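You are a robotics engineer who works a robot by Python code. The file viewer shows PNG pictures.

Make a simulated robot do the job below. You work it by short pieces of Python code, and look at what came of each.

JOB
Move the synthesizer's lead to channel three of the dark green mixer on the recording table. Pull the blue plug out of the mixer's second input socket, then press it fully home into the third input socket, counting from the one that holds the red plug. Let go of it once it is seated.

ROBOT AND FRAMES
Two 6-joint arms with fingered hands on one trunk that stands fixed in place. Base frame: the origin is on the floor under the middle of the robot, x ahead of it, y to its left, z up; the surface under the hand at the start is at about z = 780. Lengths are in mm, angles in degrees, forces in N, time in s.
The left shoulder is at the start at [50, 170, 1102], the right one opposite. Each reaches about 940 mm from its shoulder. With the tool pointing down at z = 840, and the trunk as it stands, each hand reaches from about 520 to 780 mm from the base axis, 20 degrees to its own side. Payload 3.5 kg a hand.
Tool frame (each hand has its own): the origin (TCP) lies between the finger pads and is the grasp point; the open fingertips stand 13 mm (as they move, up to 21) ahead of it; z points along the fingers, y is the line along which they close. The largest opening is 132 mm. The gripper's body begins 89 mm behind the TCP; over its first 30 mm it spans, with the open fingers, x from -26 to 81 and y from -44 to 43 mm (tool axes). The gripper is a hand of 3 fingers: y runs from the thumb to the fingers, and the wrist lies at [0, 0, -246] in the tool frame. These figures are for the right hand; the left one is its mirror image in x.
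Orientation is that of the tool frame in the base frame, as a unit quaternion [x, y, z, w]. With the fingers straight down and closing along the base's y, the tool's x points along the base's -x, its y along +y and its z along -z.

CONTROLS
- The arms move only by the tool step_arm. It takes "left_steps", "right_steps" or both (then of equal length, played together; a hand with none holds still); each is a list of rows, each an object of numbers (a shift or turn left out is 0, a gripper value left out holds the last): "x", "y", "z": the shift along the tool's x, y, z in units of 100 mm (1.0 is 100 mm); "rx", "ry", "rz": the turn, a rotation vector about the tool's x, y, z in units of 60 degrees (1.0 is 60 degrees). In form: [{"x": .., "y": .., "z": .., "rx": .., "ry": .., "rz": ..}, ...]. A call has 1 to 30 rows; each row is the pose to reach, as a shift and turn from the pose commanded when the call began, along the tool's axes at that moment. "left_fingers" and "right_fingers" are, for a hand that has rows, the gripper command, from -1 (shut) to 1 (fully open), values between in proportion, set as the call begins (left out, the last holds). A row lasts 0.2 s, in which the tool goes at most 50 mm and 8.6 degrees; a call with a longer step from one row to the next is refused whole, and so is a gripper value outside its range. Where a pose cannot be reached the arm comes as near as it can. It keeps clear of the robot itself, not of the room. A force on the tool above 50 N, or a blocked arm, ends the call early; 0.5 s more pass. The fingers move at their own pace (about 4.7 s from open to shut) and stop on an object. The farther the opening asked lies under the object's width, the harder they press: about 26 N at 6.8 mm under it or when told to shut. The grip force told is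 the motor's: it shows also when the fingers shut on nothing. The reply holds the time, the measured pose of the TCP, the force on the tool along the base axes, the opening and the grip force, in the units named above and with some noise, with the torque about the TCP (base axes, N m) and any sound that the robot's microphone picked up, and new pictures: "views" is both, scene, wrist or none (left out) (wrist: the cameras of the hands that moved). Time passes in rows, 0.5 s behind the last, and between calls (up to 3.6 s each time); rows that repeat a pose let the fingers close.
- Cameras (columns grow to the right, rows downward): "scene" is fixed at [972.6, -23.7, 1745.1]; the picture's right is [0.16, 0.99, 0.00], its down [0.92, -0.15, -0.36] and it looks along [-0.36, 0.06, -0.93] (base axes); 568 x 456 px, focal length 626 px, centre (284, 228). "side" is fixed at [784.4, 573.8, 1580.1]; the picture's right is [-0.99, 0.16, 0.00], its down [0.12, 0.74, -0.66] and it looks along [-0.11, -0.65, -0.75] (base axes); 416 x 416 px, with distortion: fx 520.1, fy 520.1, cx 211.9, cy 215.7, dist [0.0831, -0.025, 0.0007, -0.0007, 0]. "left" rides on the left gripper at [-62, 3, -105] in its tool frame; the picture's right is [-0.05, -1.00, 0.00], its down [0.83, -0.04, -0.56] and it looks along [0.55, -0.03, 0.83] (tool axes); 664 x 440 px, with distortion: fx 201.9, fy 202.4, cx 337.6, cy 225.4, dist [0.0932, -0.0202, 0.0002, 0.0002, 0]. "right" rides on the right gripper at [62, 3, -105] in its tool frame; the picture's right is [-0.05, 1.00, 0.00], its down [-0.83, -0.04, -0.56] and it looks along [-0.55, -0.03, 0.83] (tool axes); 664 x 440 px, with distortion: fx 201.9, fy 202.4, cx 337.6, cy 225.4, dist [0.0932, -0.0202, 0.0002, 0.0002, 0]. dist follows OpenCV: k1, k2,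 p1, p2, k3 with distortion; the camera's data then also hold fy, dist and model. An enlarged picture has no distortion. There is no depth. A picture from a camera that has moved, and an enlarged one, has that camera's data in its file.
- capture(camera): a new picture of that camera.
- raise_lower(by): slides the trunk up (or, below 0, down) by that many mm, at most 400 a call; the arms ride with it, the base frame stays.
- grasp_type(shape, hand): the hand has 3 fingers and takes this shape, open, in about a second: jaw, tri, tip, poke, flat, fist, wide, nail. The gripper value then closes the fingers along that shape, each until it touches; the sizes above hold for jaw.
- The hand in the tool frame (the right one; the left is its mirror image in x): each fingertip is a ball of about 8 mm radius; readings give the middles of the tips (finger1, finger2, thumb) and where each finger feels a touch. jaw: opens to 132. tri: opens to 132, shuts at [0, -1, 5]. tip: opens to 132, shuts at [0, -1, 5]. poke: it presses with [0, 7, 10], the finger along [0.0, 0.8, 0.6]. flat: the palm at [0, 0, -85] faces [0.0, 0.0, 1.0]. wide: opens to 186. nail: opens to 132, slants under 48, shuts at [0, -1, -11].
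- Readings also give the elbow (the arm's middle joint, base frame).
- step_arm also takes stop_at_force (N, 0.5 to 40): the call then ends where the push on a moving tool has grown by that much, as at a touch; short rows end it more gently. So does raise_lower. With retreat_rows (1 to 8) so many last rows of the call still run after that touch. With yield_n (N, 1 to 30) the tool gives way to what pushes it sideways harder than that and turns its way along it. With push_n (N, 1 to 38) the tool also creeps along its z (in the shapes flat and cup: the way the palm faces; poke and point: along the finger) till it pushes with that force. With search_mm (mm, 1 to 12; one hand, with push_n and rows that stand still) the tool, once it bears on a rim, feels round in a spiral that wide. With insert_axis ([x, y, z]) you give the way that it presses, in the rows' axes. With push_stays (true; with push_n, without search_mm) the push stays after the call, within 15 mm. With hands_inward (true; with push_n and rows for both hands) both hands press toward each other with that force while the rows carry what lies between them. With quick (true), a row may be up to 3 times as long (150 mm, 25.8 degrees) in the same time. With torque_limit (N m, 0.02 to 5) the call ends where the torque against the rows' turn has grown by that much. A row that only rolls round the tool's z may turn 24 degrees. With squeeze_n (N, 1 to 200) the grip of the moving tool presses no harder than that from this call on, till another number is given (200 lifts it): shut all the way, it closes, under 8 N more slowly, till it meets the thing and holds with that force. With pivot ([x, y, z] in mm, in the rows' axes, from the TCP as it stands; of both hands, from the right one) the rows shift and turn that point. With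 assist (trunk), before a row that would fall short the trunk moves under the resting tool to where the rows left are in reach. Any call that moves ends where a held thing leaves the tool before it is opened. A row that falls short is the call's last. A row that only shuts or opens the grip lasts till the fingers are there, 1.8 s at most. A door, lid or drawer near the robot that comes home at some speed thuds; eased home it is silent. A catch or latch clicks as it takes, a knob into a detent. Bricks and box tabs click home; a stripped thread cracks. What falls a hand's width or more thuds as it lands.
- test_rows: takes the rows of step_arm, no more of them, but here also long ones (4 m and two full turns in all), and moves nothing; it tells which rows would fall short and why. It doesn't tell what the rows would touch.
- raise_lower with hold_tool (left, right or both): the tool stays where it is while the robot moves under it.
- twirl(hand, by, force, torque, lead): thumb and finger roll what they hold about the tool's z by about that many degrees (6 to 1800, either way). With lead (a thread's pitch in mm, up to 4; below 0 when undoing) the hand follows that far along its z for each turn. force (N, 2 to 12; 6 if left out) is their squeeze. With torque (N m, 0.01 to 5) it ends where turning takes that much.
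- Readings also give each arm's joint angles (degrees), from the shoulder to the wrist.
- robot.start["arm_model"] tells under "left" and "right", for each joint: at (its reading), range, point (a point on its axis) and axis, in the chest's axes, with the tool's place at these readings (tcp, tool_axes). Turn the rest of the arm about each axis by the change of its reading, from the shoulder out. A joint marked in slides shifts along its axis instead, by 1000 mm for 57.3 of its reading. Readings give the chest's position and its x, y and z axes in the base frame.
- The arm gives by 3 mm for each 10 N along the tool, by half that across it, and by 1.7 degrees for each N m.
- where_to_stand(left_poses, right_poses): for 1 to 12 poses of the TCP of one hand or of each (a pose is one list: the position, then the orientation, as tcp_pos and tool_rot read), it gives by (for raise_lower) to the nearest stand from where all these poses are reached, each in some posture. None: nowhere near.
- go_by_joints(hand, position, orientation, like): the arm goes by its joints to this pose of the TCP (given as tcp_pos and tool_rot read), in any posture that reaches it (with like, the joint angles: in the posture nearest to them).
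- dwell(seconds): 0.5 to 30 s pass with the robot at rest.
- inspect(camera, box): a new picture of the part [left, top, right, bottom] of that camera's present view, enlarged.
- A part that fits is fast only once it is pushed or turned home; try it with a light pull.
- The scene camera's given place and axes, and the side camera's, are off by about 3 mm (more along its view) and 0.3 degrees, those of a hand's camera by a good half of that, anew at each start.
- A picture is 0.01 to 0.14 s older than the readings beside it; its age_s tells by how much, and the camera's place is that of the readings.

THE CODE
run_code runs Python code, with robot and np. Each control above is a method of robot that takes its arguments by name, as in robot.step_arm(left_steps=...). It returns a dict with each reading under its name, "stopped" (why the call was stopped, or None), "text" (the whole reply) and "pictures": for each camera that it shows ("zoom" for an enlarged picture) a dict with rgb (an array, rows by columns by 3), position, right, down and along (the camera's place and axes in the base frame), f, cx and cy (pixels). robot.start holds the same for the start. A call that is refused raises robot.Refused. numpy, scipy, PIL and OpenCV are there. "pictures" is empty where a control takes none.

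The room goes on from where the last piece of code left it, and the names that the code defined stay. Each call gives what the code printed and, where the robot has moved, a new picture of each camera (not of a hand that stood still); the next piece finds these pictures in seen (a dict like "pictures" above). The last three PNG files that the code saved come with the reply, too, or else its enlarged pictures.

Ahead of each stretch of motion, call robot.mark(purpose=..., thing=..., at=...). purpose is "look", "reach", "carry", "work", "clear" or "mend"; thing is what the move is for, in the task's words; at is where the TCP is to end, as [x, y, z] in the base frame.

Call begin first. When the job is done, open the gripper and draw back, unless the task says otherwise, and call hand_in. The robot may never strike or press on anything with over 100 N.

Request:
begin()

```text
The code runs in /workdir/runs/start0.
clock: 0.0
left_tcp_pos: [564.6, 308.3, 1104.3]
left_tool_rot: [0.0, 1.0, -0.001, 0.0]
left_contact_force: [-0.8, 0.5, -0.3]
left_wrist_torque: [-0.02, 0.03, -0.04]
left_width: 132.1
left_finger_force: 0.1
left_shape: jaw
left_fingertips: [[-12.0, 73.6, 5.0], [12.4, 73.4, 4.8], [-0.1, -75.1, 3.4]]
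left_joint angles: [15.0, 115.2, 0.0, 9.6, 0.0, -115.2, 75.0]
left_elbow: [476.4, 287.2, 1309.8]
right_tcp_pos: [609.2, -210.5, 1075.5]
right_tool_rot: [0.0, 1.0, -0.001, 0.0]
right_contact_force: [-0.2, -0.5, -0.3]
right_wrist_torque: [0.0, 0.03, -0.01]
right_width: 131.8
right_finger_force: 0.0
right_shape: jaw
right_fingertips: [[12.1, 74.5, 4.7], [-11.8, 74.1, 4.7], [-0.7, -74.7, 4.5]]
right_joint angles: [4.1, 111.5, 0.0, 10.5, 0.0, -111.5, -94.1]
right_elbow: [519.8, -204.3, 1285.9]
trunk travel left (down, up): [-587.0, 123.0]
chest position: [-0.5, -0.2, 1102.0]
chest axes: [[1.0, 0.0, -0.0002], [0.0, 1.0, -0.0001], [0.0002, 0.0001, 1.0]]
at 0 s; pictures: scene, right, left, side
```

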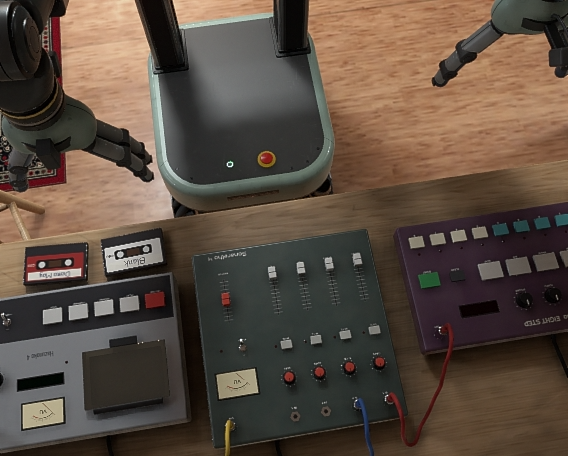

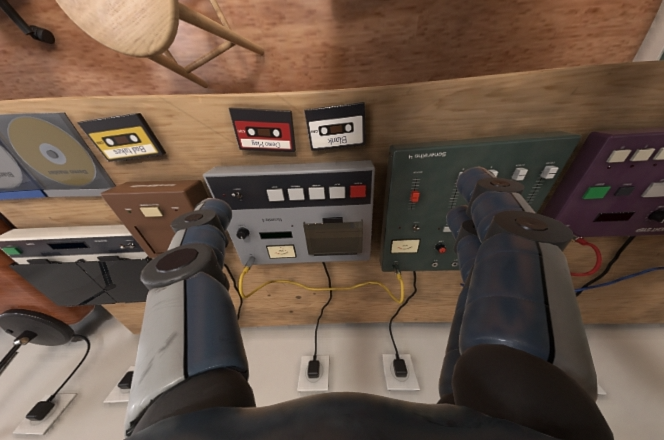

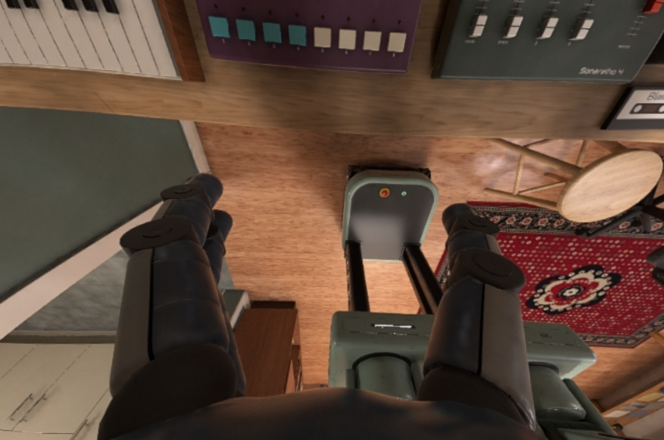

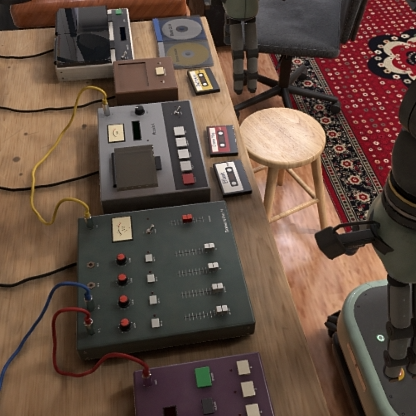

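```python
from PIL import Image
import json
print(robot.start.keys())
for k,p in robot.start['pictures'].items():
    print(k,{a:b for a,b in p.items() if a!='rgb'})
print(robot.start['arm_model'])
r1=robot.inspect(camera='scene',box=[310,365,410,445]); z1=r1['pictures']['zoom']
r2=robot.inspect(camera='side',box=[55,255,145,345]); z2=r2['pictures']['zoom']
for z in (z1,z2): print({a:b for a,b in z.items() if a!='rgb'}, z['rgb'].shape)
```

```text
dict_keys(['stopped', 'text', 'clock', 'left_tcp_pos', 'left_tool_rot', 'left_contact_force', 'left_wrist_torque', 'left_width', 'left_finger_force', 'left_shape', 'left_fingertips', 'left_joint angles', 'left_elbow', 'right_tcp_pos', 'right_tool_rot', 'right_contact_force', 'right_wrist_torque', 'right_width', 'right_finger_force', 'right_shape', 'right_fingertips', 'right_joint angles', 'right_elbow', 'trunk travel left (down, up)', 'chest position', 'chest axes', 'pictures', 'arm_model'])
scene {'position': array([ 972.6,  -23.7, 1745.1]), 'right': array([0.1561, 0.9877, 0.    ]), 'down': array([ 0.9212, -0.1456, -0.3607]), 'along': array([-0.3563,  0.0563, -0.9327]), 'f': 626.4, 'cx': 284.0, 'cy': 228.0, 'age_s': 0.075}
right {'position': array([ 548.7, -207. , 1180.4]), 'right': array([ 0.0503,  0.9987, -0.0016]), 'down': array([ 0.8306, -0.041 ,  0.5553]), 'along': array([ 0.5546, -0.0292, -0.8316]), 'f': 201.9, 'cx': 337.6, 'cy': 225.4, 'fy': 202.4, 'dist': array([ 0.0932, -0.0202,  0.0002,  0.0002,  0.    ]), 'model': 'radial', 'age_s': 0.032}
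left {'position': array([ 625.3,  309.9, 1209.6]), 'right': array([ 0.0511, -0.9987,  0.    ]), 'down': array([-0.8301, -0.0424,  0.5561]), 'along': array([-0.5553, -0.0284, -0.8311]), 'f': 201.9, 'cx': 337.6, 'cy': 225.4, 'fy': 202.4, 'dist': array([ 0.0932, -0.0202,  0.0002,  0.0002,  0.    ]), 'model': 'radial', 'age_s': 0.038}
side {'position': array([ 784.4,  573.8, 1580.1]), 'right': array([-0.9864,  0.1646,  0.    ]), 'down': array([ 0.124 ,  0.7429, -0.6578]), 'along': array([-0.1083, -0.6488, -0.7532]), 'f': 520.1, 'cx': 211.9, 'cy': 215.7, 'fy': 520.1, 'dist': array([ 0.0831, -0.025 ,  0.0007, -0.0007,  0.    ]), 'model': 'radial', 'age_s': 0.047}
{'left': {'at': [14.95, 115.16, 0.01, 9.63, 0.0, -115.16, 75.05], 'range': [[-107.0, 107.0], [38.0, 138.0], [0.0, 0.0], [0.0, 16.0], [-164.0, 164.0], [-115.0, 115.0], [-172.0, 172.0]], 'point': [[49.8, 169.9, -129.3], [49.8, 169.9, 0.7], [312.1, 239.9, 128.3], [476.5, 283.8, 208.3], [476.5, 283.8, 208.3], [564.0, 307.2, 250.9], [564.0, 307.2, 185.9]], 'axis': [[-0.0002, -0.0001, 1.0], [0.258, -0.9661, -0.0001], [0.0, 0.0, 0.0], [0.8744, 0.2335, 0.4254], [-0.8744, -0.2335, -0.4254], [0.258, -0.9661, -0.0001], [-0.0002, -0.0002, 1.0]], 'slides': [False, False, False, True, False, False, False], 'tcp': [564.0, 307.2, 4.5], 'tool_axes': [[-1.0, 0.0, -0.0002], [0.0, 1.0, 0.0002], [0.0002, 0.0002, -1.0]]}, 'right': {'at': [4.14, 111.49, 0.0, 10.48, 0.0, -111.49, -94.14], 'range': [[-107.0, 107.0], [38.0, 138.0], [0.0, 0.0], [0.0, 16.0], [-164.0, 164.0], [-115.0, 115.0], [-172.0, 172.0]], 'point': [[49.8, -170.1, -129.3], [49.8, -170.1, 0.7], [328.2, -190.3, 110.7], [516.4, -204.0, 185.1], [516.4, -204.0, 185.1], [609.2, -210.7, 221.7], [609.2, -210.7, 156.7]], 'axis': [[0.0002, 0.0001, -1.0], [-0.0723, -0.9974, -0.0001], [0.0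, 0.0, 0.0], [0.9279, -0.0673, 0.3666], [0.9279, -0.0673, 0.3666], [-0.0723, -0.9974, -0.0001], [0.0002, 0.0001, -1.0]], 'slides': [False, False, False, True, False, False, False], 'tcp': [609.3, -210.7, -24.6], 'tool_axes': [[-1.0, 0.0, -0.0002], [0.0, 1.0, 0.0001], [0.0002, 0.0001, -1.0]]}}
{'position': array([ 972.6,  -23.7, 1745.1]), 'right': array([0.1561, 0.9877, 0.    ]), 'down': array([ 0.9212, -0.1456, -0.3607]), 'along': array([-0.3563,  0.0563, -0.9327]), 'f': 3558.1, 'cx': -147.7, 'cy': -777.4, 'age_s': 0.075} (456, 568, 3)
{'position': array([ 784.4,  573.8, 1580.1]), 'right': array([-0.9864,  0.1646,  0.    ]), 'down': array([ 0.124 ,  0.7429, -0.6578]), 'along': array([-0.1083, -0.6488, -0.7532]), 'f': 2419.8, 'cx': 724.5, 'cy': -181.4, 'age_s': 0.047} (416, 416, 3)
at 0 s; pictures: 002_zoom.png, 003_zoom.png
```

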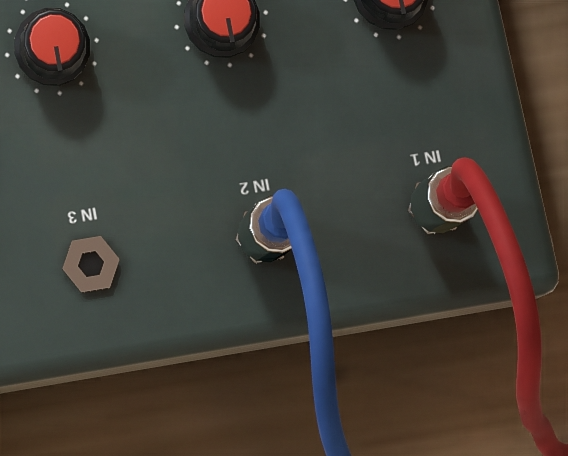

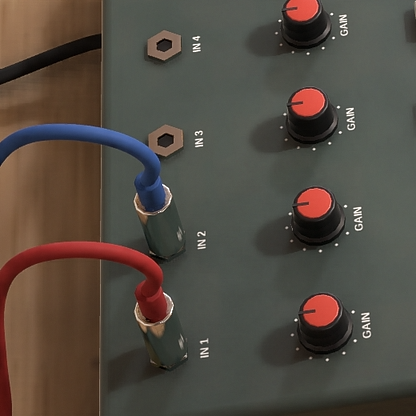

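```python
import cv2
from scipy.spatial.transform import Rotation as Rot
np.set_printoptions(precision=2,suppress=True)
def ray(p,u,v):
    if 'dist' in p:
        K=np.array([[p['f'],0,p['cx']],[0,p.get('fy',p['f']),p['cy']],[0,0,1]])
        x,y=cv2.undistortPoints(np.array([[[u,v]]],float),K,np.array(p['dist']))[0,0]
    else:
        x,y=(u-p['cx'])/p['f'],(v-p['cy'])/p['f']
    d=np.array(p['along'])+x*np.array(p['right'])+y*np.array(p['down'])
    return np.array(p['position'],float),d/np.linalg.norm(d)
def tri(*rs):
    A=np.zeros((3,3));b=np.zeros(3)
    for o,d in rs:
        M=np.eye(3)-np.outer(d,d);A+=M;b+=M@o
    X=np.linalg.solve(A,b)
    return X,[round(float(np.linalg.norm(np.cross(X-o,d))),2) for o,d in rs]
def onz(r,z):
    o,d=r;return o+d*(z-o[2])/d[2]
def proj(p,X):
    v=np.array(X,float)-p['position'];x=v@p['right']/(v@p['along']);y=v@p['down']/(v@p['along'])
    if 'dist' in p:
        k1,k2,p1,p2,k3=p['dist'];r2=x*x+y*y;s=1+k1*r2+k2*r2*r2+k3*r2**3
        x,y=x*s+2*p1*x*y+p2*(r2+2*x*x),y*s+p1*(r2+2*y*y)+2*p2*x*y
    return np.array([p['cx']+p['f']*x,p['cy']+p.get('fy',p['f'])*y])
print('in3',tri(ray(z1,91,263.5),ray(z2,165.5,140)))
print('blue top',tri(ray(z1,275,224),ray(z2,153,199)))
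print('red top',tri(ray(z1,452.5,195),ray(z2,154,311)))
a=robot.inspect(camera='scene',box=[280,370,375,446])['pictures']['zoom']
b=robot.inspect(camera='side',box=[58,255,128,325])['pictures']['zoom']
c=robot.inspect(camera='side',box=[0,216,200,416])['pictures']['zoom']
```

```text
in3 (array([905.66,  47.12, 827.64]), [0.54, 0.54])
blue top (array([905.72,  90.62, 855.41]), [0.67, 0.67])
red top (array([905.87, 134.7 , 854.44]), [0.86, 0.86])
at 0 s; pictures: 004_zoom.png, 005_zoom.png, 006_zoom.png
```

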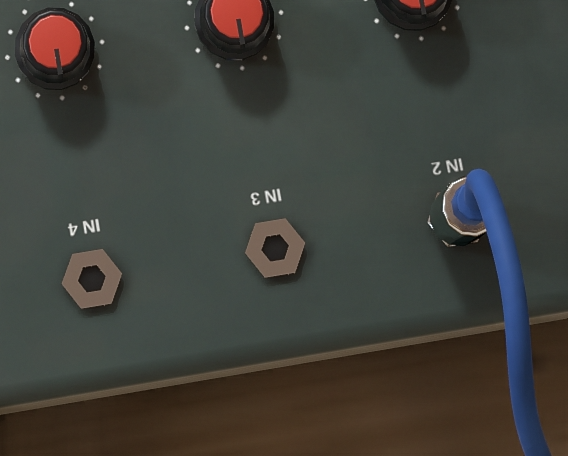

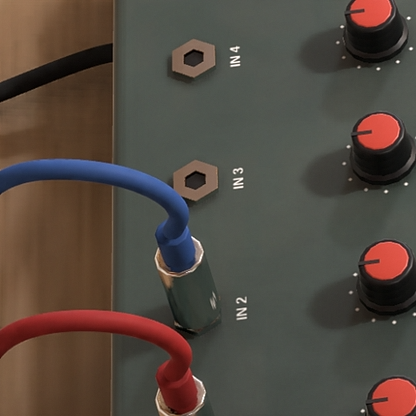

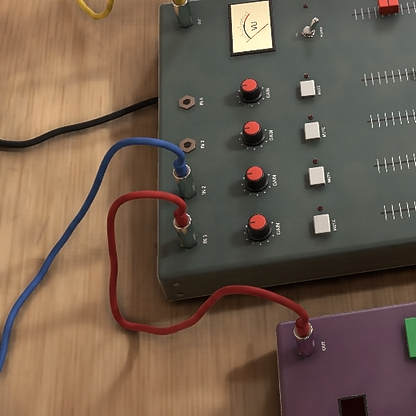

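```python
print('in3',tri(ray(a,275,247.5),ray(b,195,180)))
print('in4',tri(ray(a,92,278.5),ray(b,193.5,59)))
print('knob3 top',tri(ray(z1,55,39),ray(z2,308,102)))
print('knob2 top',tri(ray(z1,227,11),ray(z2,316,202)))
print('cable top',tri(ray(z1,285,200),ray(z2,140,145)))
h1=robot.inspect(camera='scene',box=[0,70,170,206])['pictures']['zoom']
h2=robot.inspect(camera='side',box=[190,0,300,110])['pictures']['zoom']
h3=robot.inspect(camera='right',box=[380,140,620,300])['pictures']['zoom']
```

```text
in3 (array([905.7 ,  47.11, 827.51]), [0.59, 0.59])
in4 (array([905.73,   3.3 , 826.88]), [0.47, 0.47])
knob3 top (array([851.74,  47.05, 839.27]), [0.51, 0.51])
knob2 top (array([851.43,  90.9 , 839.37]), [0.25, 0.25])
cable top (array([903.79,  89.94, 888.26]), [1.22, 1.22])
at 0 s; pictures: 007_zoom.png, 008_zoom.png, 009_zoom.png
```

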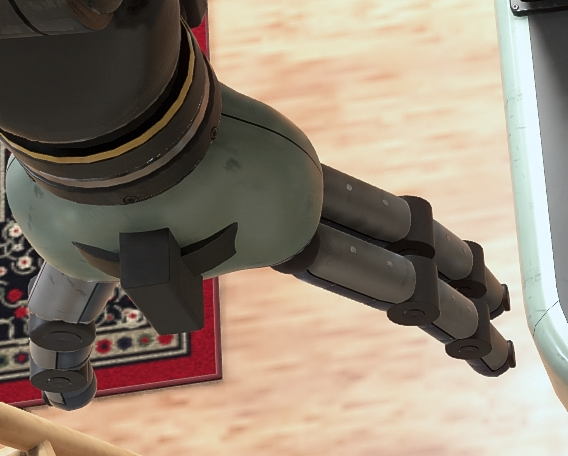

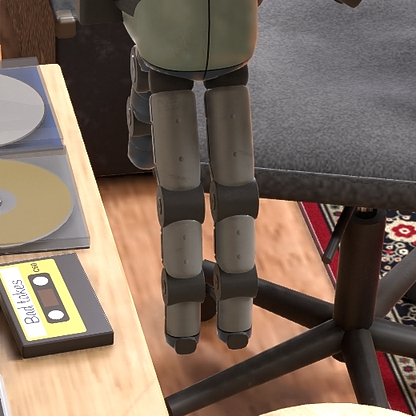

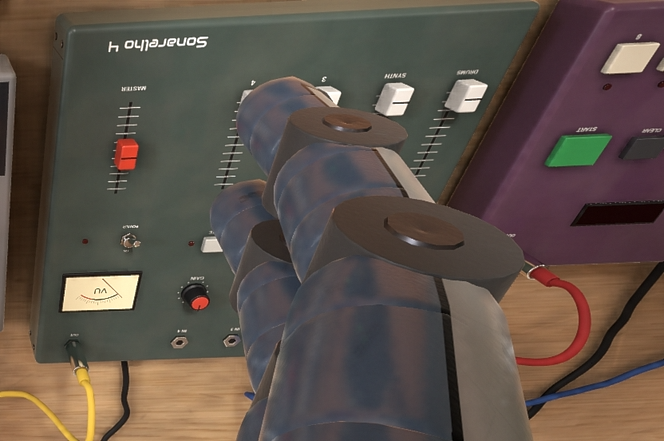

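```python
print('in4 3 cams',tri(ray(a,92,278.5),ray(b,193.5,59),ray(h3,179,342)))
print('knob4', tri(ray(a,55,41),ray(z2,303,9),ray(h3,200,302)))
print('in4 right+side',tri(ray(b,193.5,59),ray(h3,179,342)),'right+scene',tri(ray(a,92,278.5),ray(h3,179,342)))
R0=Rot.from_quat([0,1,0,0])
def ori(tilt,yaw): return Rot.from_euler('z',yaw,degrees=True)*Rot.from_euler('y',-tilt,degrees=True)*R0
Rg=ori(65,-5); print(Rg.as_matrix())
cmd={'p':np.array(robot.start['left_tcp_pos'],float),'R':Rot.from_quat(robot.start['left_tool_rot'])}
def rows_for(poses):
    out=[]
    for p,R in poses:
        d=cmd['R'].inv().apply(np.array(p)-cmd['p'])/100
        w=(cmd['R'].inv()*R).as_rotvec(degrees=True)/60
        out.append(dict(x=float(d[0]),y=float(d[1]),z=float(d[2]),rx=float(w[0]),ry=float(w[1]),rz=float(w[2])))
    return out
def path(p1,R1,n,ctrl=None,ease=True):
    p0,Ra=cmd['p'],cmd['R'];w=(Ra.inv()*R1).as_rotvec();p1=np.array(p1,float);out=[]
    for i in range(1,n+1):
        t=i/n
        s=(1-np.cos(np.pi*t))/2 if ease else t
        p=p0+(p1-p0)*s if ctrl is None else (1-s)**2*p0+2*s*(1-s)*np.array(ctrl)+s*s*p1
        out.append((p,Ra*Rot.from_rotvec(w*s)))
    return out
def go(poses,**kw):
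    r=robot.step_arm(left_steps=rows_for(poses),**kw)
    if r['stopped'] is None: cmd['p'],cmd['R']=np.array(poses[-1][0],float),poses[-1][1]
    else: cmd['p'],cmd['R']=np.array(r['left_tcp_pos'],float),Rot.from_quat(r['left_tool_rot'])
    print('\n'.join(l for l in r['text'].split('\n') if not l.startswith('right_') and not l.startswith('chest axes')))
    return r
pre=np.array([860,95,884.])
P=path(pre,Rg,18,ctrl=[740,115,1000])
print(max(np.linalg.norm(P[i+1][0]-P[i][0]) for i in range(17)))
print(robot.test_rows(left_steps=rows_for(P+[([905.7,91,848],Rg),([905.7,91,890],Rg),([905.7,47,890],Rg),([905.7,47,842],Rg)]))['text'])
d1=robot.inspect(camera='side',box=[66,280,116,340])['pictures']['zoom']
print({k:v for k,v in d1.items() if k!='rgb'})
```

```text
in4 3 cams (array([905.81,   3.2 , 826.92]), [0.53, 0.44, 0.23])
knob4 (array([851.5 ,   3.33, 838.46]), [0.45, 0.43, 0.31])
in4 right+side (array([906.25,   3.25, 826.65]), [0.04, 0.04]) right+scene (array([905.41,   2.96, 827.44]), [0.21, 0.21])
[[-0.42  0.09  0.9 ]
 [ 0.04  1.   -0.08]
 [-0.91  0.   -0.42]]
38.54865862078427
every row is in reach
left fingertips at the last pose, as now bent (base frame): [[921.0, 119.0, 852.0], [911.0, 120.0, 830.0], [902.0, -28.0, 841.0]]
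{'position': array([ 784.4,  573.8, 1580.1]), 'right': array([-0.99,  0.16,  0.  ]), 'down': array([ 0.12,  0.74, -0.66]), 'along': array([-0.11, -0.65, -0.75]), 'f': 3629.7, 'cx': 1044.8, 'cy': -444.9, 'age_s': 0.047}
at 0 s; pictures: scene, side, 011_zoom.png
```

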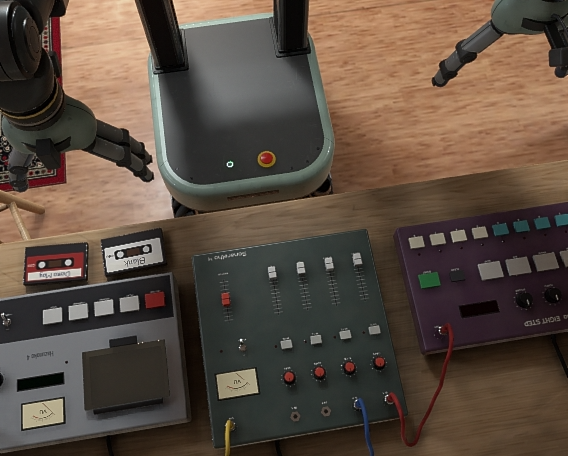

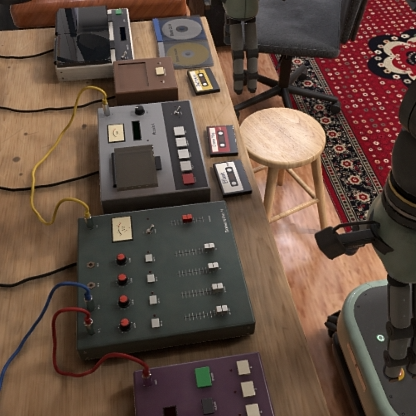

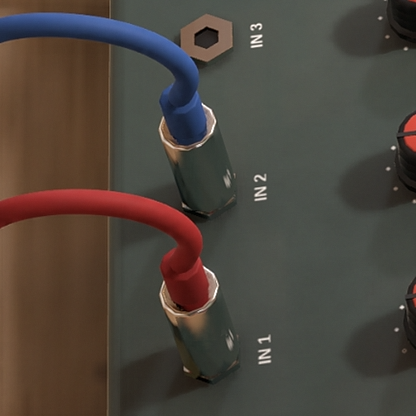

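```python
robot.mark(purpose='reach',thing='blue plug',at=pre.tolist())
r=go(P,left_fingers=-0.576,views='wrist')
pl=r['pictures']['left']
print(proj(pl,[905.7,91,855]),proj(pl,[905.7,47.1,827.3]))
e1=robot.inspect(camera='left',box=[240,150,440,283])['pictures']['zoom']
e2=robot.inspect(camera='scene',box=[300,335,420,431])['pictures']['zoom']
e3=robot.inspect(camera='side',box=[60,225,180,345])['pictures']['zoom']
```

```text
clock: 5.0
left_tcp_pos: [859.2, 93.6, 885.1]
left_tool_rot: [0.035, 0.843, -0.022, 0.536]
left_contact_force: [0.3, 0.1, -0.3]
left_wrist_torque: [0.01, 0.0, -0.02]
left_width: 27.9
left_finger_force: 0.0
left_shape: jaw
left_fingertips: [[-11.3, 22.6, 4.5], [12.1, 21.8, 5.2], [0.5, -23.0, 4.0]]
left_joint angles: [-5.6, 79.2, 0.0, 10.3, -2.8, -14.3, 92.9]
left_elbow: [539.6, 122.1, 1008.1]
left joints allow a turn about the tool's z of: [260.0, -80.0]
trunk travel left (down, up): [-587.0, 123.0]
chest position: [-0.3, -0.4, 1102.0]
[335.74 188.14] [379.55 206.54]
at 5 s; pictures: scene, left, side, 014_zoom.png, 015_zoom.png, 016_zoom.png
```

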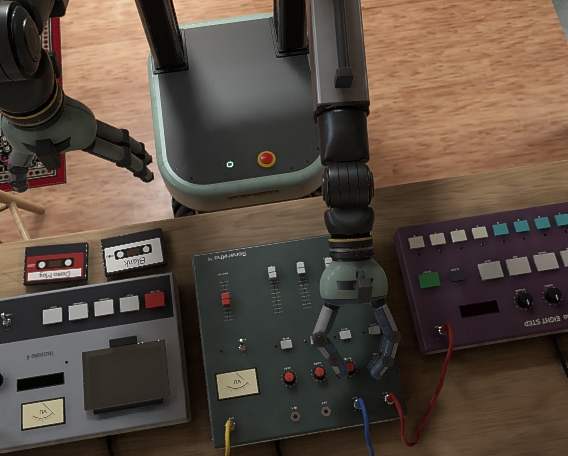

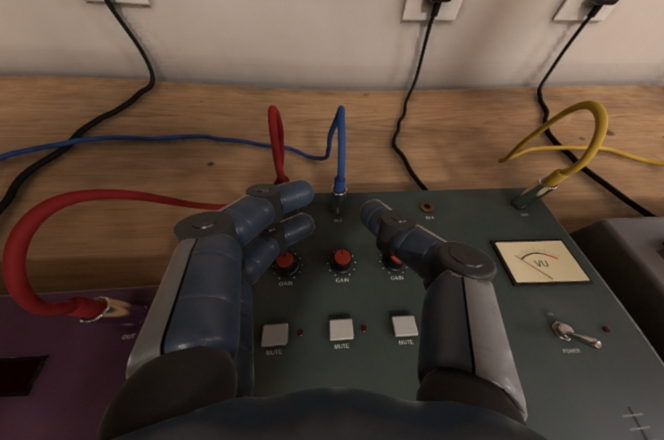

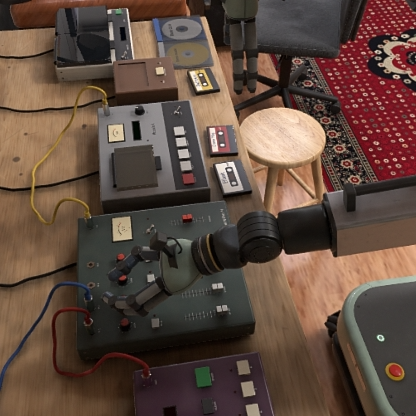

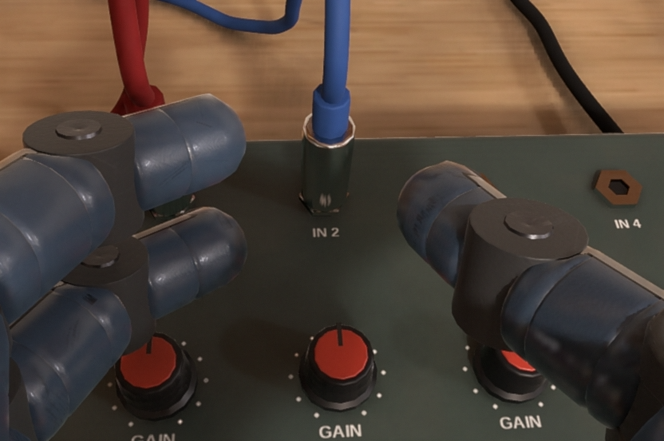

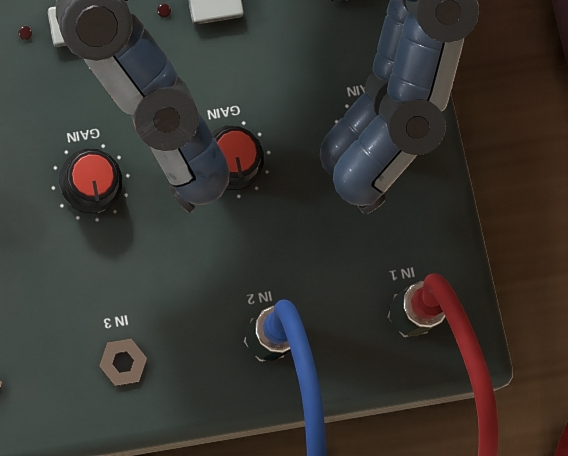

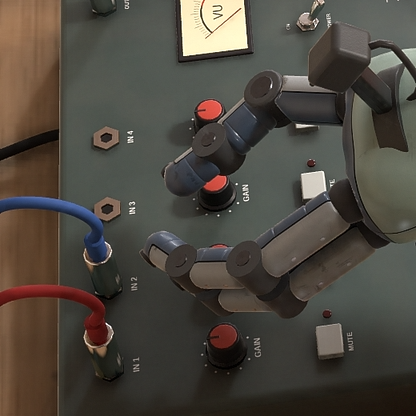

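```python
print('in4',tri(ray(a,92,278.5),ray(b,193.5,59),ray(e1,618,187)), onz(ray(e1,618,187),827))
print('blue top',onz(ray(e1,329,129),855))
print('knob2 top',onz(ray(e1,342,352),839.2))
print('label IN2',tri(ray(e2,259,298),ray(e3,134.5,285),ray(e1,326,233)))
print('label IN3',tri(ray(a,266,197),ray(b,238,178)), 'IN4',tri(ray(a,84,228),ray(b,235.5,56)))
ps=[];qs=[];ft=[]
for i in range(8):
    rr=robot.capture(camera='left')
    if 'left_tcp_pos' in rr: ps.append(rr['left_tcp_pos']);qs.append(rr['left_tool_rot']);ft.append(rr['left_fingertips'])
    print(rr['pictures']['left']['position'])
print(rr.keys(), ps)
Tp=np.array(r['left_tcp_pos']);TR=Rot.from_quat(r['left_tool_rot'])
def tool(X): return TR.inv().apply(X-Tp)
for n,rs in dict(up_dist=(ray(e2,418,124),ray(e3,179,259),ray(e1,78,128)),th_dist=(ray(e2,165,117),ray(e3,211,141),ray(e1,528,223)),up_mid=(ray(e2,448,11),ray(e3,243,258)),th_mid=(ray(e2,96,25),ray(e3,260,86))).items():
    X,er=tri(*rs);print(n,X,er,tool(X), 'fixed only',tool(tri(*rs[:2])[0]))
def overlay(p,items,name,scale=2):
    im=cv2.resize(np.ascontiguousarray(p['rgb']),None,fx=scale,fy=scale,interpolation=cv2.INTER_CUBIC)
    for X,rad in items:
        u=(proj(p,X))*scale;rp=rad*p['f']/((np.array(X)-p['position'])@p['along'])*scale
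        cv2.circle(im,(int(round(u[0])),int(round(u[1]))),int(round(rp)),(0,255,0),1);cv2.circle(im,(int(round(u[0])),int(round(u[1]))),2,(255,255,0),-1)
    Image.fromarray(im).save(name)
it=[(Tp+TR.apply(t),8) for t in r['left_fingertips']]+[([905.7,91,855],6.5),([905.7,3.2,827],3)]
overlay(e1,it,'o1.png');overlay(e2,it,'o2.png');overlay(e3,it,'o3.png')
```

```text
in4 (array([905.32,   2.35, 826.61]), [0.82, 1.2, 1.74]) [904.38   0.94 827.  ]
blue top [904.26  88.37 855.  ]
knob2 top [850.65  88.07 839.2 ]
label IN2 (array([893.68,  89.93, 823.28]), [1.33, 1.05, 1.66])
label IN3 (array([893.79,  47.19, 825.67]), [0.52, 0.52]) IN4 (array([893.78,   3.27, 825.49]), [0.25, 0.25])
[790.7 102.6 985. ]
[790.7 102.6 985. ]
[790.7 102.6 985. ]
[790.7 102.6 985. ]
[790.7 102.6 985. ]
[790.7 102.6 985. ]
[790.7 102.6 985. ]
[790.7 102.6 985. ]
dict_keys(['stopped', 'text', 'taken', 'pictures']) []
up_dist [861.86 133.12 905.38] [1.68, 1.39, 1.2] [-18.09  39.61  -9.15] fixed only [-20.09  40.62 -10.1 ]
th_dist [846.72  64.81 897.52] [0.6, 1.4, 1.73] [ -6.99 -29.72 -14.38] fixed only [ -6.01 -28.99 -14.02]
up_mid [834.   146.61 920.45] [0.74, 0.74] [-19.48  50.76 -41.7 ] fixed only [-19.48  50.76 -41.7 ]
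th_mid [821.    49.5  912.23] [0.73, 0.73] [ -9.98 -47.09 -42.69] fixed only [ -9.98 -47.09 -42.69]
at 5 s; pictures: o1.png, o2.png, o3.png
```

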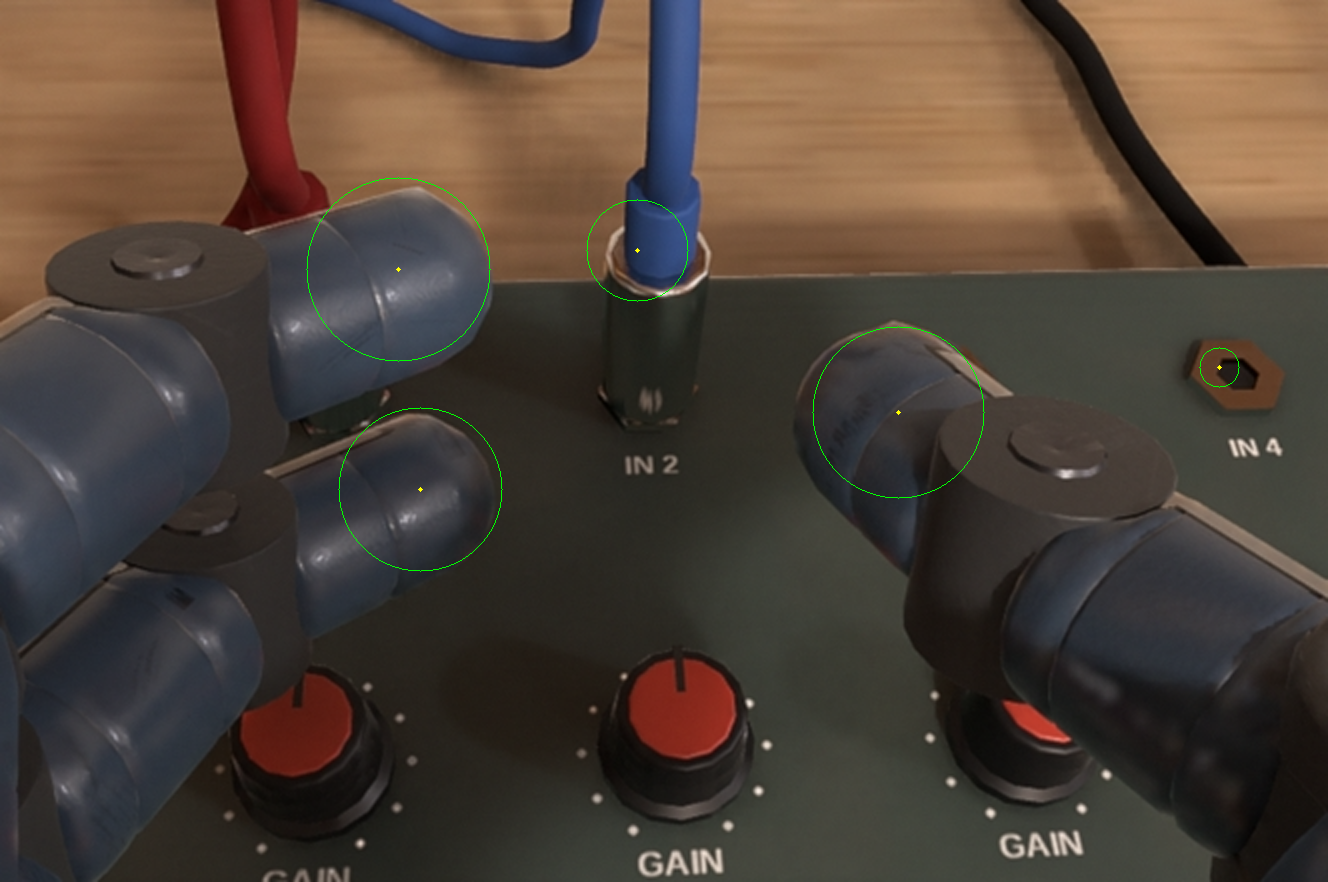

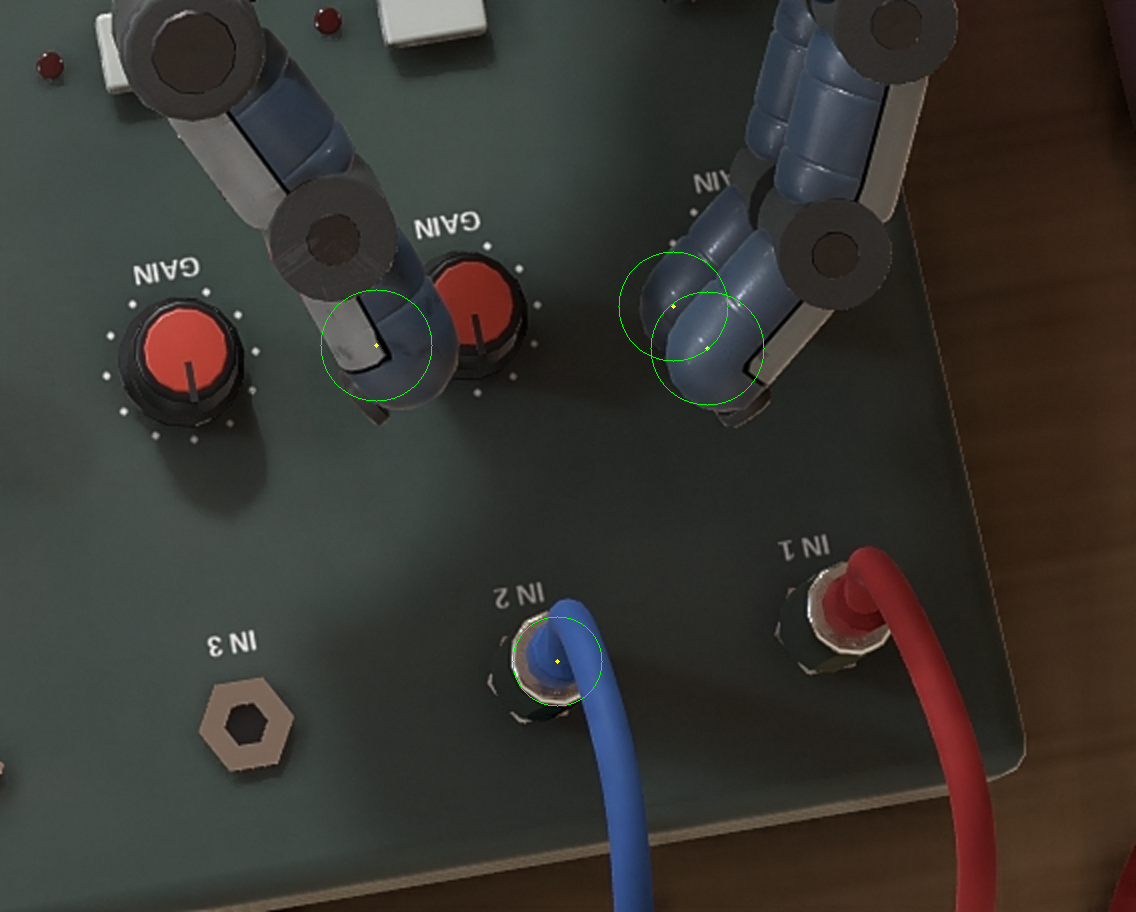

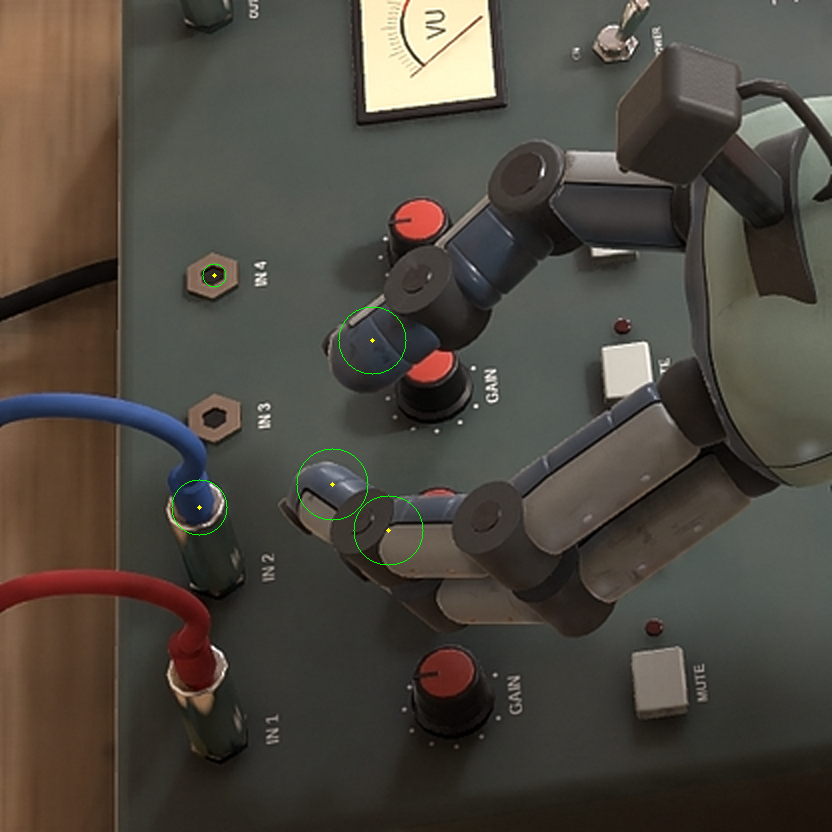

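```python
th=tri(ray(e2,201,176),ray(e3,183,177.5))[0];up=tri(ray(e2,361,179),ray(e3,163,248))[0]
print(th-(Tp+TR.apply([0,-22.8,4])),up-(Tp+TR.apply([-12,22,5])))
def segs(w):
    o=(w-28)/2;S=[]
    for x in(-12,12):
        S+=[((x,22+o,5),(x,37.5+.85*o,-11),8),((x,37.5+.85*o,-11),(x,48+.5*o,-42.5),9),((x,21+o,15),(x,27+o,12),2),((x-7,37.5+.85*o,-11),(x+7,37.5+.85*o,-11),8)]
    S+=[((0,-23-o,4),(0,-32-.85*o,-15),8.5),((0,-32-.85*o,-15),(0,-50-.5*o,-43.5),10)]
    return S
def clear(p,R,w,cyl):
    c,rad,top=cyl;m=1e9
    for A,B,rr in segs(w):
        X=p+R.apply(np.linspace(A,B,15))
        dr=np.maximum(np.linalg.norm(X[:,:2]-c,axis=1)-rad,0);dz=np.maximum(X[:,2]-top,0)
        m=min(m,(np.hypot(dr,dz)-rr).min())
    return round(m,1)
B2=np.array([904.6,88.3]);dy=np.array([0,43.85])
obs=dict(red=(B2+dy,6.6,855),redcab=(B2+dy-[1,0],5,890),blue=(B2,6.6,855),bluecab=(B2-[1,0],5,890),k1=(B2+dy-[54,0],8.5,839.5),k2=(B2-[54,0],8.5,839.5),k3=(B2-dy-[54,0],8.5,839.5))
def gpose(R,zc): return np.array([*B2,zc])-R.apply([0,-0.5,4.5])
for yaw in (10,15,18,20,22,25):
    R=ori(65,yaw);p=gpose(R,846.5)
    print(yaw,p,{k:clear(p,R,23,c) for k,c in obs.items()})
cmd['p']=np.array([859.3,93.7,885.0])
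Rg=ori(65,20);G=gpose(Rg,846.5)
fw=np.array([np.cos(np.radians(20)),np.sin(np.radians(20)),0])
mid=G-fw*20+[0,0,12]
P=path(mid,Rg,7)
for p,R in P+[(mid+(G-mid)*s,Rg) for s in(.25,.5,.75,1)]: print(p,{k:float(clear(p,R,24,c)) for k,c in obs.items()})
print(robot.test_rows(left_steps=rows_for(P+[(G,Rg),(G+[0,0,40],Rg),(G+[0,-44,40],Rg),(G+[0,-44,0],Rg),(G+[3,-46,-10],Rg)]))['text'])
```

```text
[ 1.35  3.41 -0.96] [ 0.87  2.76 -1.69]
10 [900.5   88.08 848.4 ] {'red': np.float64(4.5), 'redcab': np.float64(1.7), 'blue': np.float64(4.9), 'bluecab': np.float64(6.7), 'k1': np.float64(2.8), 'k2': np.float64(21.7), 'k3': np.float64(19.7)}
15 [900.53  87.73 848.4 ] {'red': np.float64(6.0), 'redcab': np.float64(4.7), 'blue': np.float64(4.9), 'bluecab': np.float64(6.8), 'k1': np.float64(3.1), 'k2': np.float64(17.5), 'k3': np.float64(22.8)}
18 [900.57  87.52 848.4 ] {'red': np.float64(6.9), 'redcab': np.float64(6.6), 'blue': np.float64(4.9), 'bluecab': np.float64(6.8), 'k1': np.float64(3.8), 'k2': np.float64(15.0), 'k3': np.float64(24.8)}
20 [900.6   87.37 848.4 ] {'red': np.float64(7.4), 'redcab': np.float64(7.8), 'blue': np.float64(4.9), 'bluecab': np.float64(6.8), 'k1': np.float64(4.5), 'k2': np.float64(13.4), 'k3': np.float64(26.3)}
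22 [900.63  87.24 848.4 ] {'red': np.float64(7.7), 'redcab': np.float64(8.6), 'blue': np.float64(4.9), 'bluecab': np.float64(6.9), 'k1': np.float64(5.3), 'k2': np.float64(11.8), 'k3': np.float64(27.7)}
25 [900.69  87.03 848.4 ] {'red': np.float64(7.6), 'redcab': np.float64(9.2), 'blue': np.float64(4.9), 'bluecab': np.float64(6.9), 'k1': np.float64(6.7), 'k2': np.float64(9.4), 'k3': np.float64(30.1)}
[860.41  93.05 883.78] {'red': 33.3, 'redcab': 22.8, 'blue': 34.8, 'bluecab': 25.4, 'k1': 23.7, 'k2': 28.3, 'k3': 39.2}
[863.54  91.22 880.37] {'red': 31.3, 'redcab': 21.8, 'blue': 31.5, 'bluecab': 23.5, 'k1': 20.3, 'k2': 25.0, 'k3': 36.4}
[868.05  88.58 875.44] {'red': 29.2, 'redcab': 20.8, 'blue': 27.3, 'bluecab': 20.8, 'k1': 15.4, 'k2': 20.4, 'k3': 32.5}
[873.06  85.65 869.96] {'red': 27.7, 'redcab': 20.1, 'blue': 21.2, 'bluecab': 17.9, 'k1': 10.9, 'k2': 16.0, 'k3': 27.8}
[877.57  83.01 865.03] {'red': 24.4, 'redcab': 20.0, 'blue': 16.8, 'bluecab': 14.6, 'k1': 8.9, 'k2': 12.6, 'k3': 24.8}
[880.69  81.19 861.62] {'red': 22.6, 'redcab': 20.2, 'blue': 14.7, 'bluecab': 12.1, 'k1': 9.3, 'k2': 7.8, 'k3': 24.0}
[881.8   80.53 860.4 ] {'red': 22.1, 'redcab': 20.4, 'blue': 14.2, 'bluecab': 11.3, 'k1': 9.8, 'k2': 6.1, 'k3': 23.9}
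[886.5   82.24 857.4 ] {'red': 17.2, 'redcab': 16.5, 'blue': 10.6, 'bluecab': 8.9, 'k1': 7.8, 'k2': 6.9, 'k3': 24.2}
[891.2   83.95 854.4 ] {'red': 12.8, 'redcab': 13.2, 'blue': 7.9, 'bluecab': 7.5, 'k1': 7.3, 'k2': 9.5, 'k3': 24.6}
[895.9   85.66 851.4 ] {'red': 9.3, 'redcab': 10.6, 'blue': 6.1, 'bluecab': 7.2, 'k1': 6.1, 'k2': 12.5, 'k3': 25.4}
[900.6   87.37 848.4 ] {'red': 7.1, 'redcab': 7.5, 'blue': 5.4, 'bluecab': 7.3, 'k1': 4.3, 'k2': 13.6, 'k3': 26.4}
every row is in reach
left fingertips at the last pose, as now bent (base frame): [[905.0, 66.0, 847.0], [896.0, 63.0, 825.0], [915.0, 22.0, 836.0]]
at 5 s; pictures: scene, side
```

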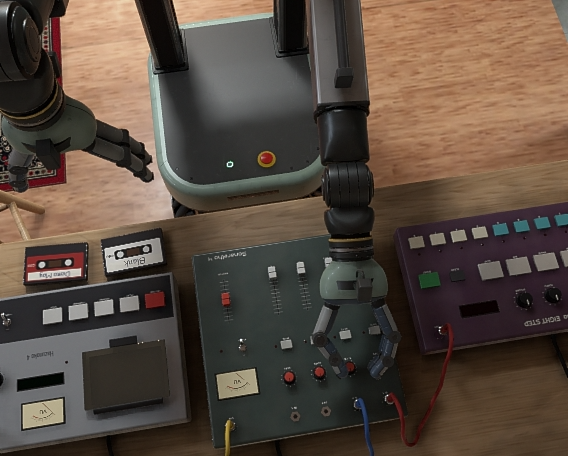

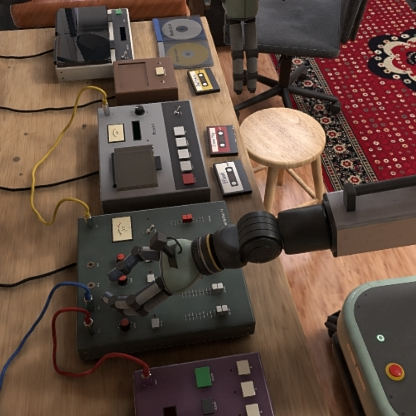

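```python
B2=np.array([904.6,88.1])
G=gpose(Rg,847.6);mid=G-fw*18+[0,0,12]
robot.mark(purpose='reach',thing='blue plug',at=G.tolist())
r=go(path(mid,Rg,9),left_fingers=-1+48/132,views='wrist')
def look(r,ctr,items=[],wbox=75):
    global Tp,TR
    Tp=np.array(r['left_tcp_pos']);TR=Rot.from_quat(r['left_tool_rot'])
    pl=robot.capture(camera='left')['pictures']['left']
    u,v=proj(pl,ctr);A=robot.inspect(camera='left',box=[int(u-wbox),int(v-wbox*.663),int(u+wbox),int(v+wbox*.663)])['pictures']['zoom']
    u,v=proj(robot.start['pictures']['scene'],ctr);v=min(v,417);B=robot.inspect(camera='scene',box=[int(u)-47,int(v)-38,int(u)+48,int(v)+38])['pictures']['zoom']
    u,v=proj(robot.start['pictures']['side'],ctr);C=robot.inspect(camera='side',box=[int(u)-35,int(v)-35,int(u)+35,int(v)+35])['pictures']['zoom']
    it=[(Tp+TR.apply(t),8) for t in r['left_fingertips']]+items if items is not None else []
    overlay(A,it,'o1.png');it2=[(np.array(X)+OFF,q) for X,q in it];overlay(B,it2,'o2.png');overlay(C,it2,'o3.png')
    return A,B,C
OFF=np.array([1.1,2.9,-1.2])
A,B,C=look(r,[900,86,850],[([*B2,856.2],6.5),([*B2,828.5],6.5)])
```

```text
clock: 7.1
left_tcp_pos: [884.9, 80.9, 861.4]
left_tool_rot: [-0.145, 0.831, 0.092, 0.529]
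left_contact_force: [0.0, 0.0, 0.1]
left_wrist_torque: [-0.04, -0.03, -0.02]
left_width: 26.5
left_finger_force: 0.1
left_shape: jaw
left_fingertips: [[-11.6, 19.7, 5.4], [11.8, 20.2, 4.4], [0.0, -20.7, 4.9]]
left_joint angles: [-14.7, 78.1, 0.0, 13.7, -63.2, -35.2, 164.6]
left_elbow: [580.4, 32.9, 987.5]
left joints allow a turn about the tool's z of: [330.0, 0.0]
trunk travel left (down, up): [-587.0, 123.0]
chest position: [-0.3, -0.6, 1102.0]
at 7 s; pictures: scene, left, side, o1.png, o2.png, o3.png
```

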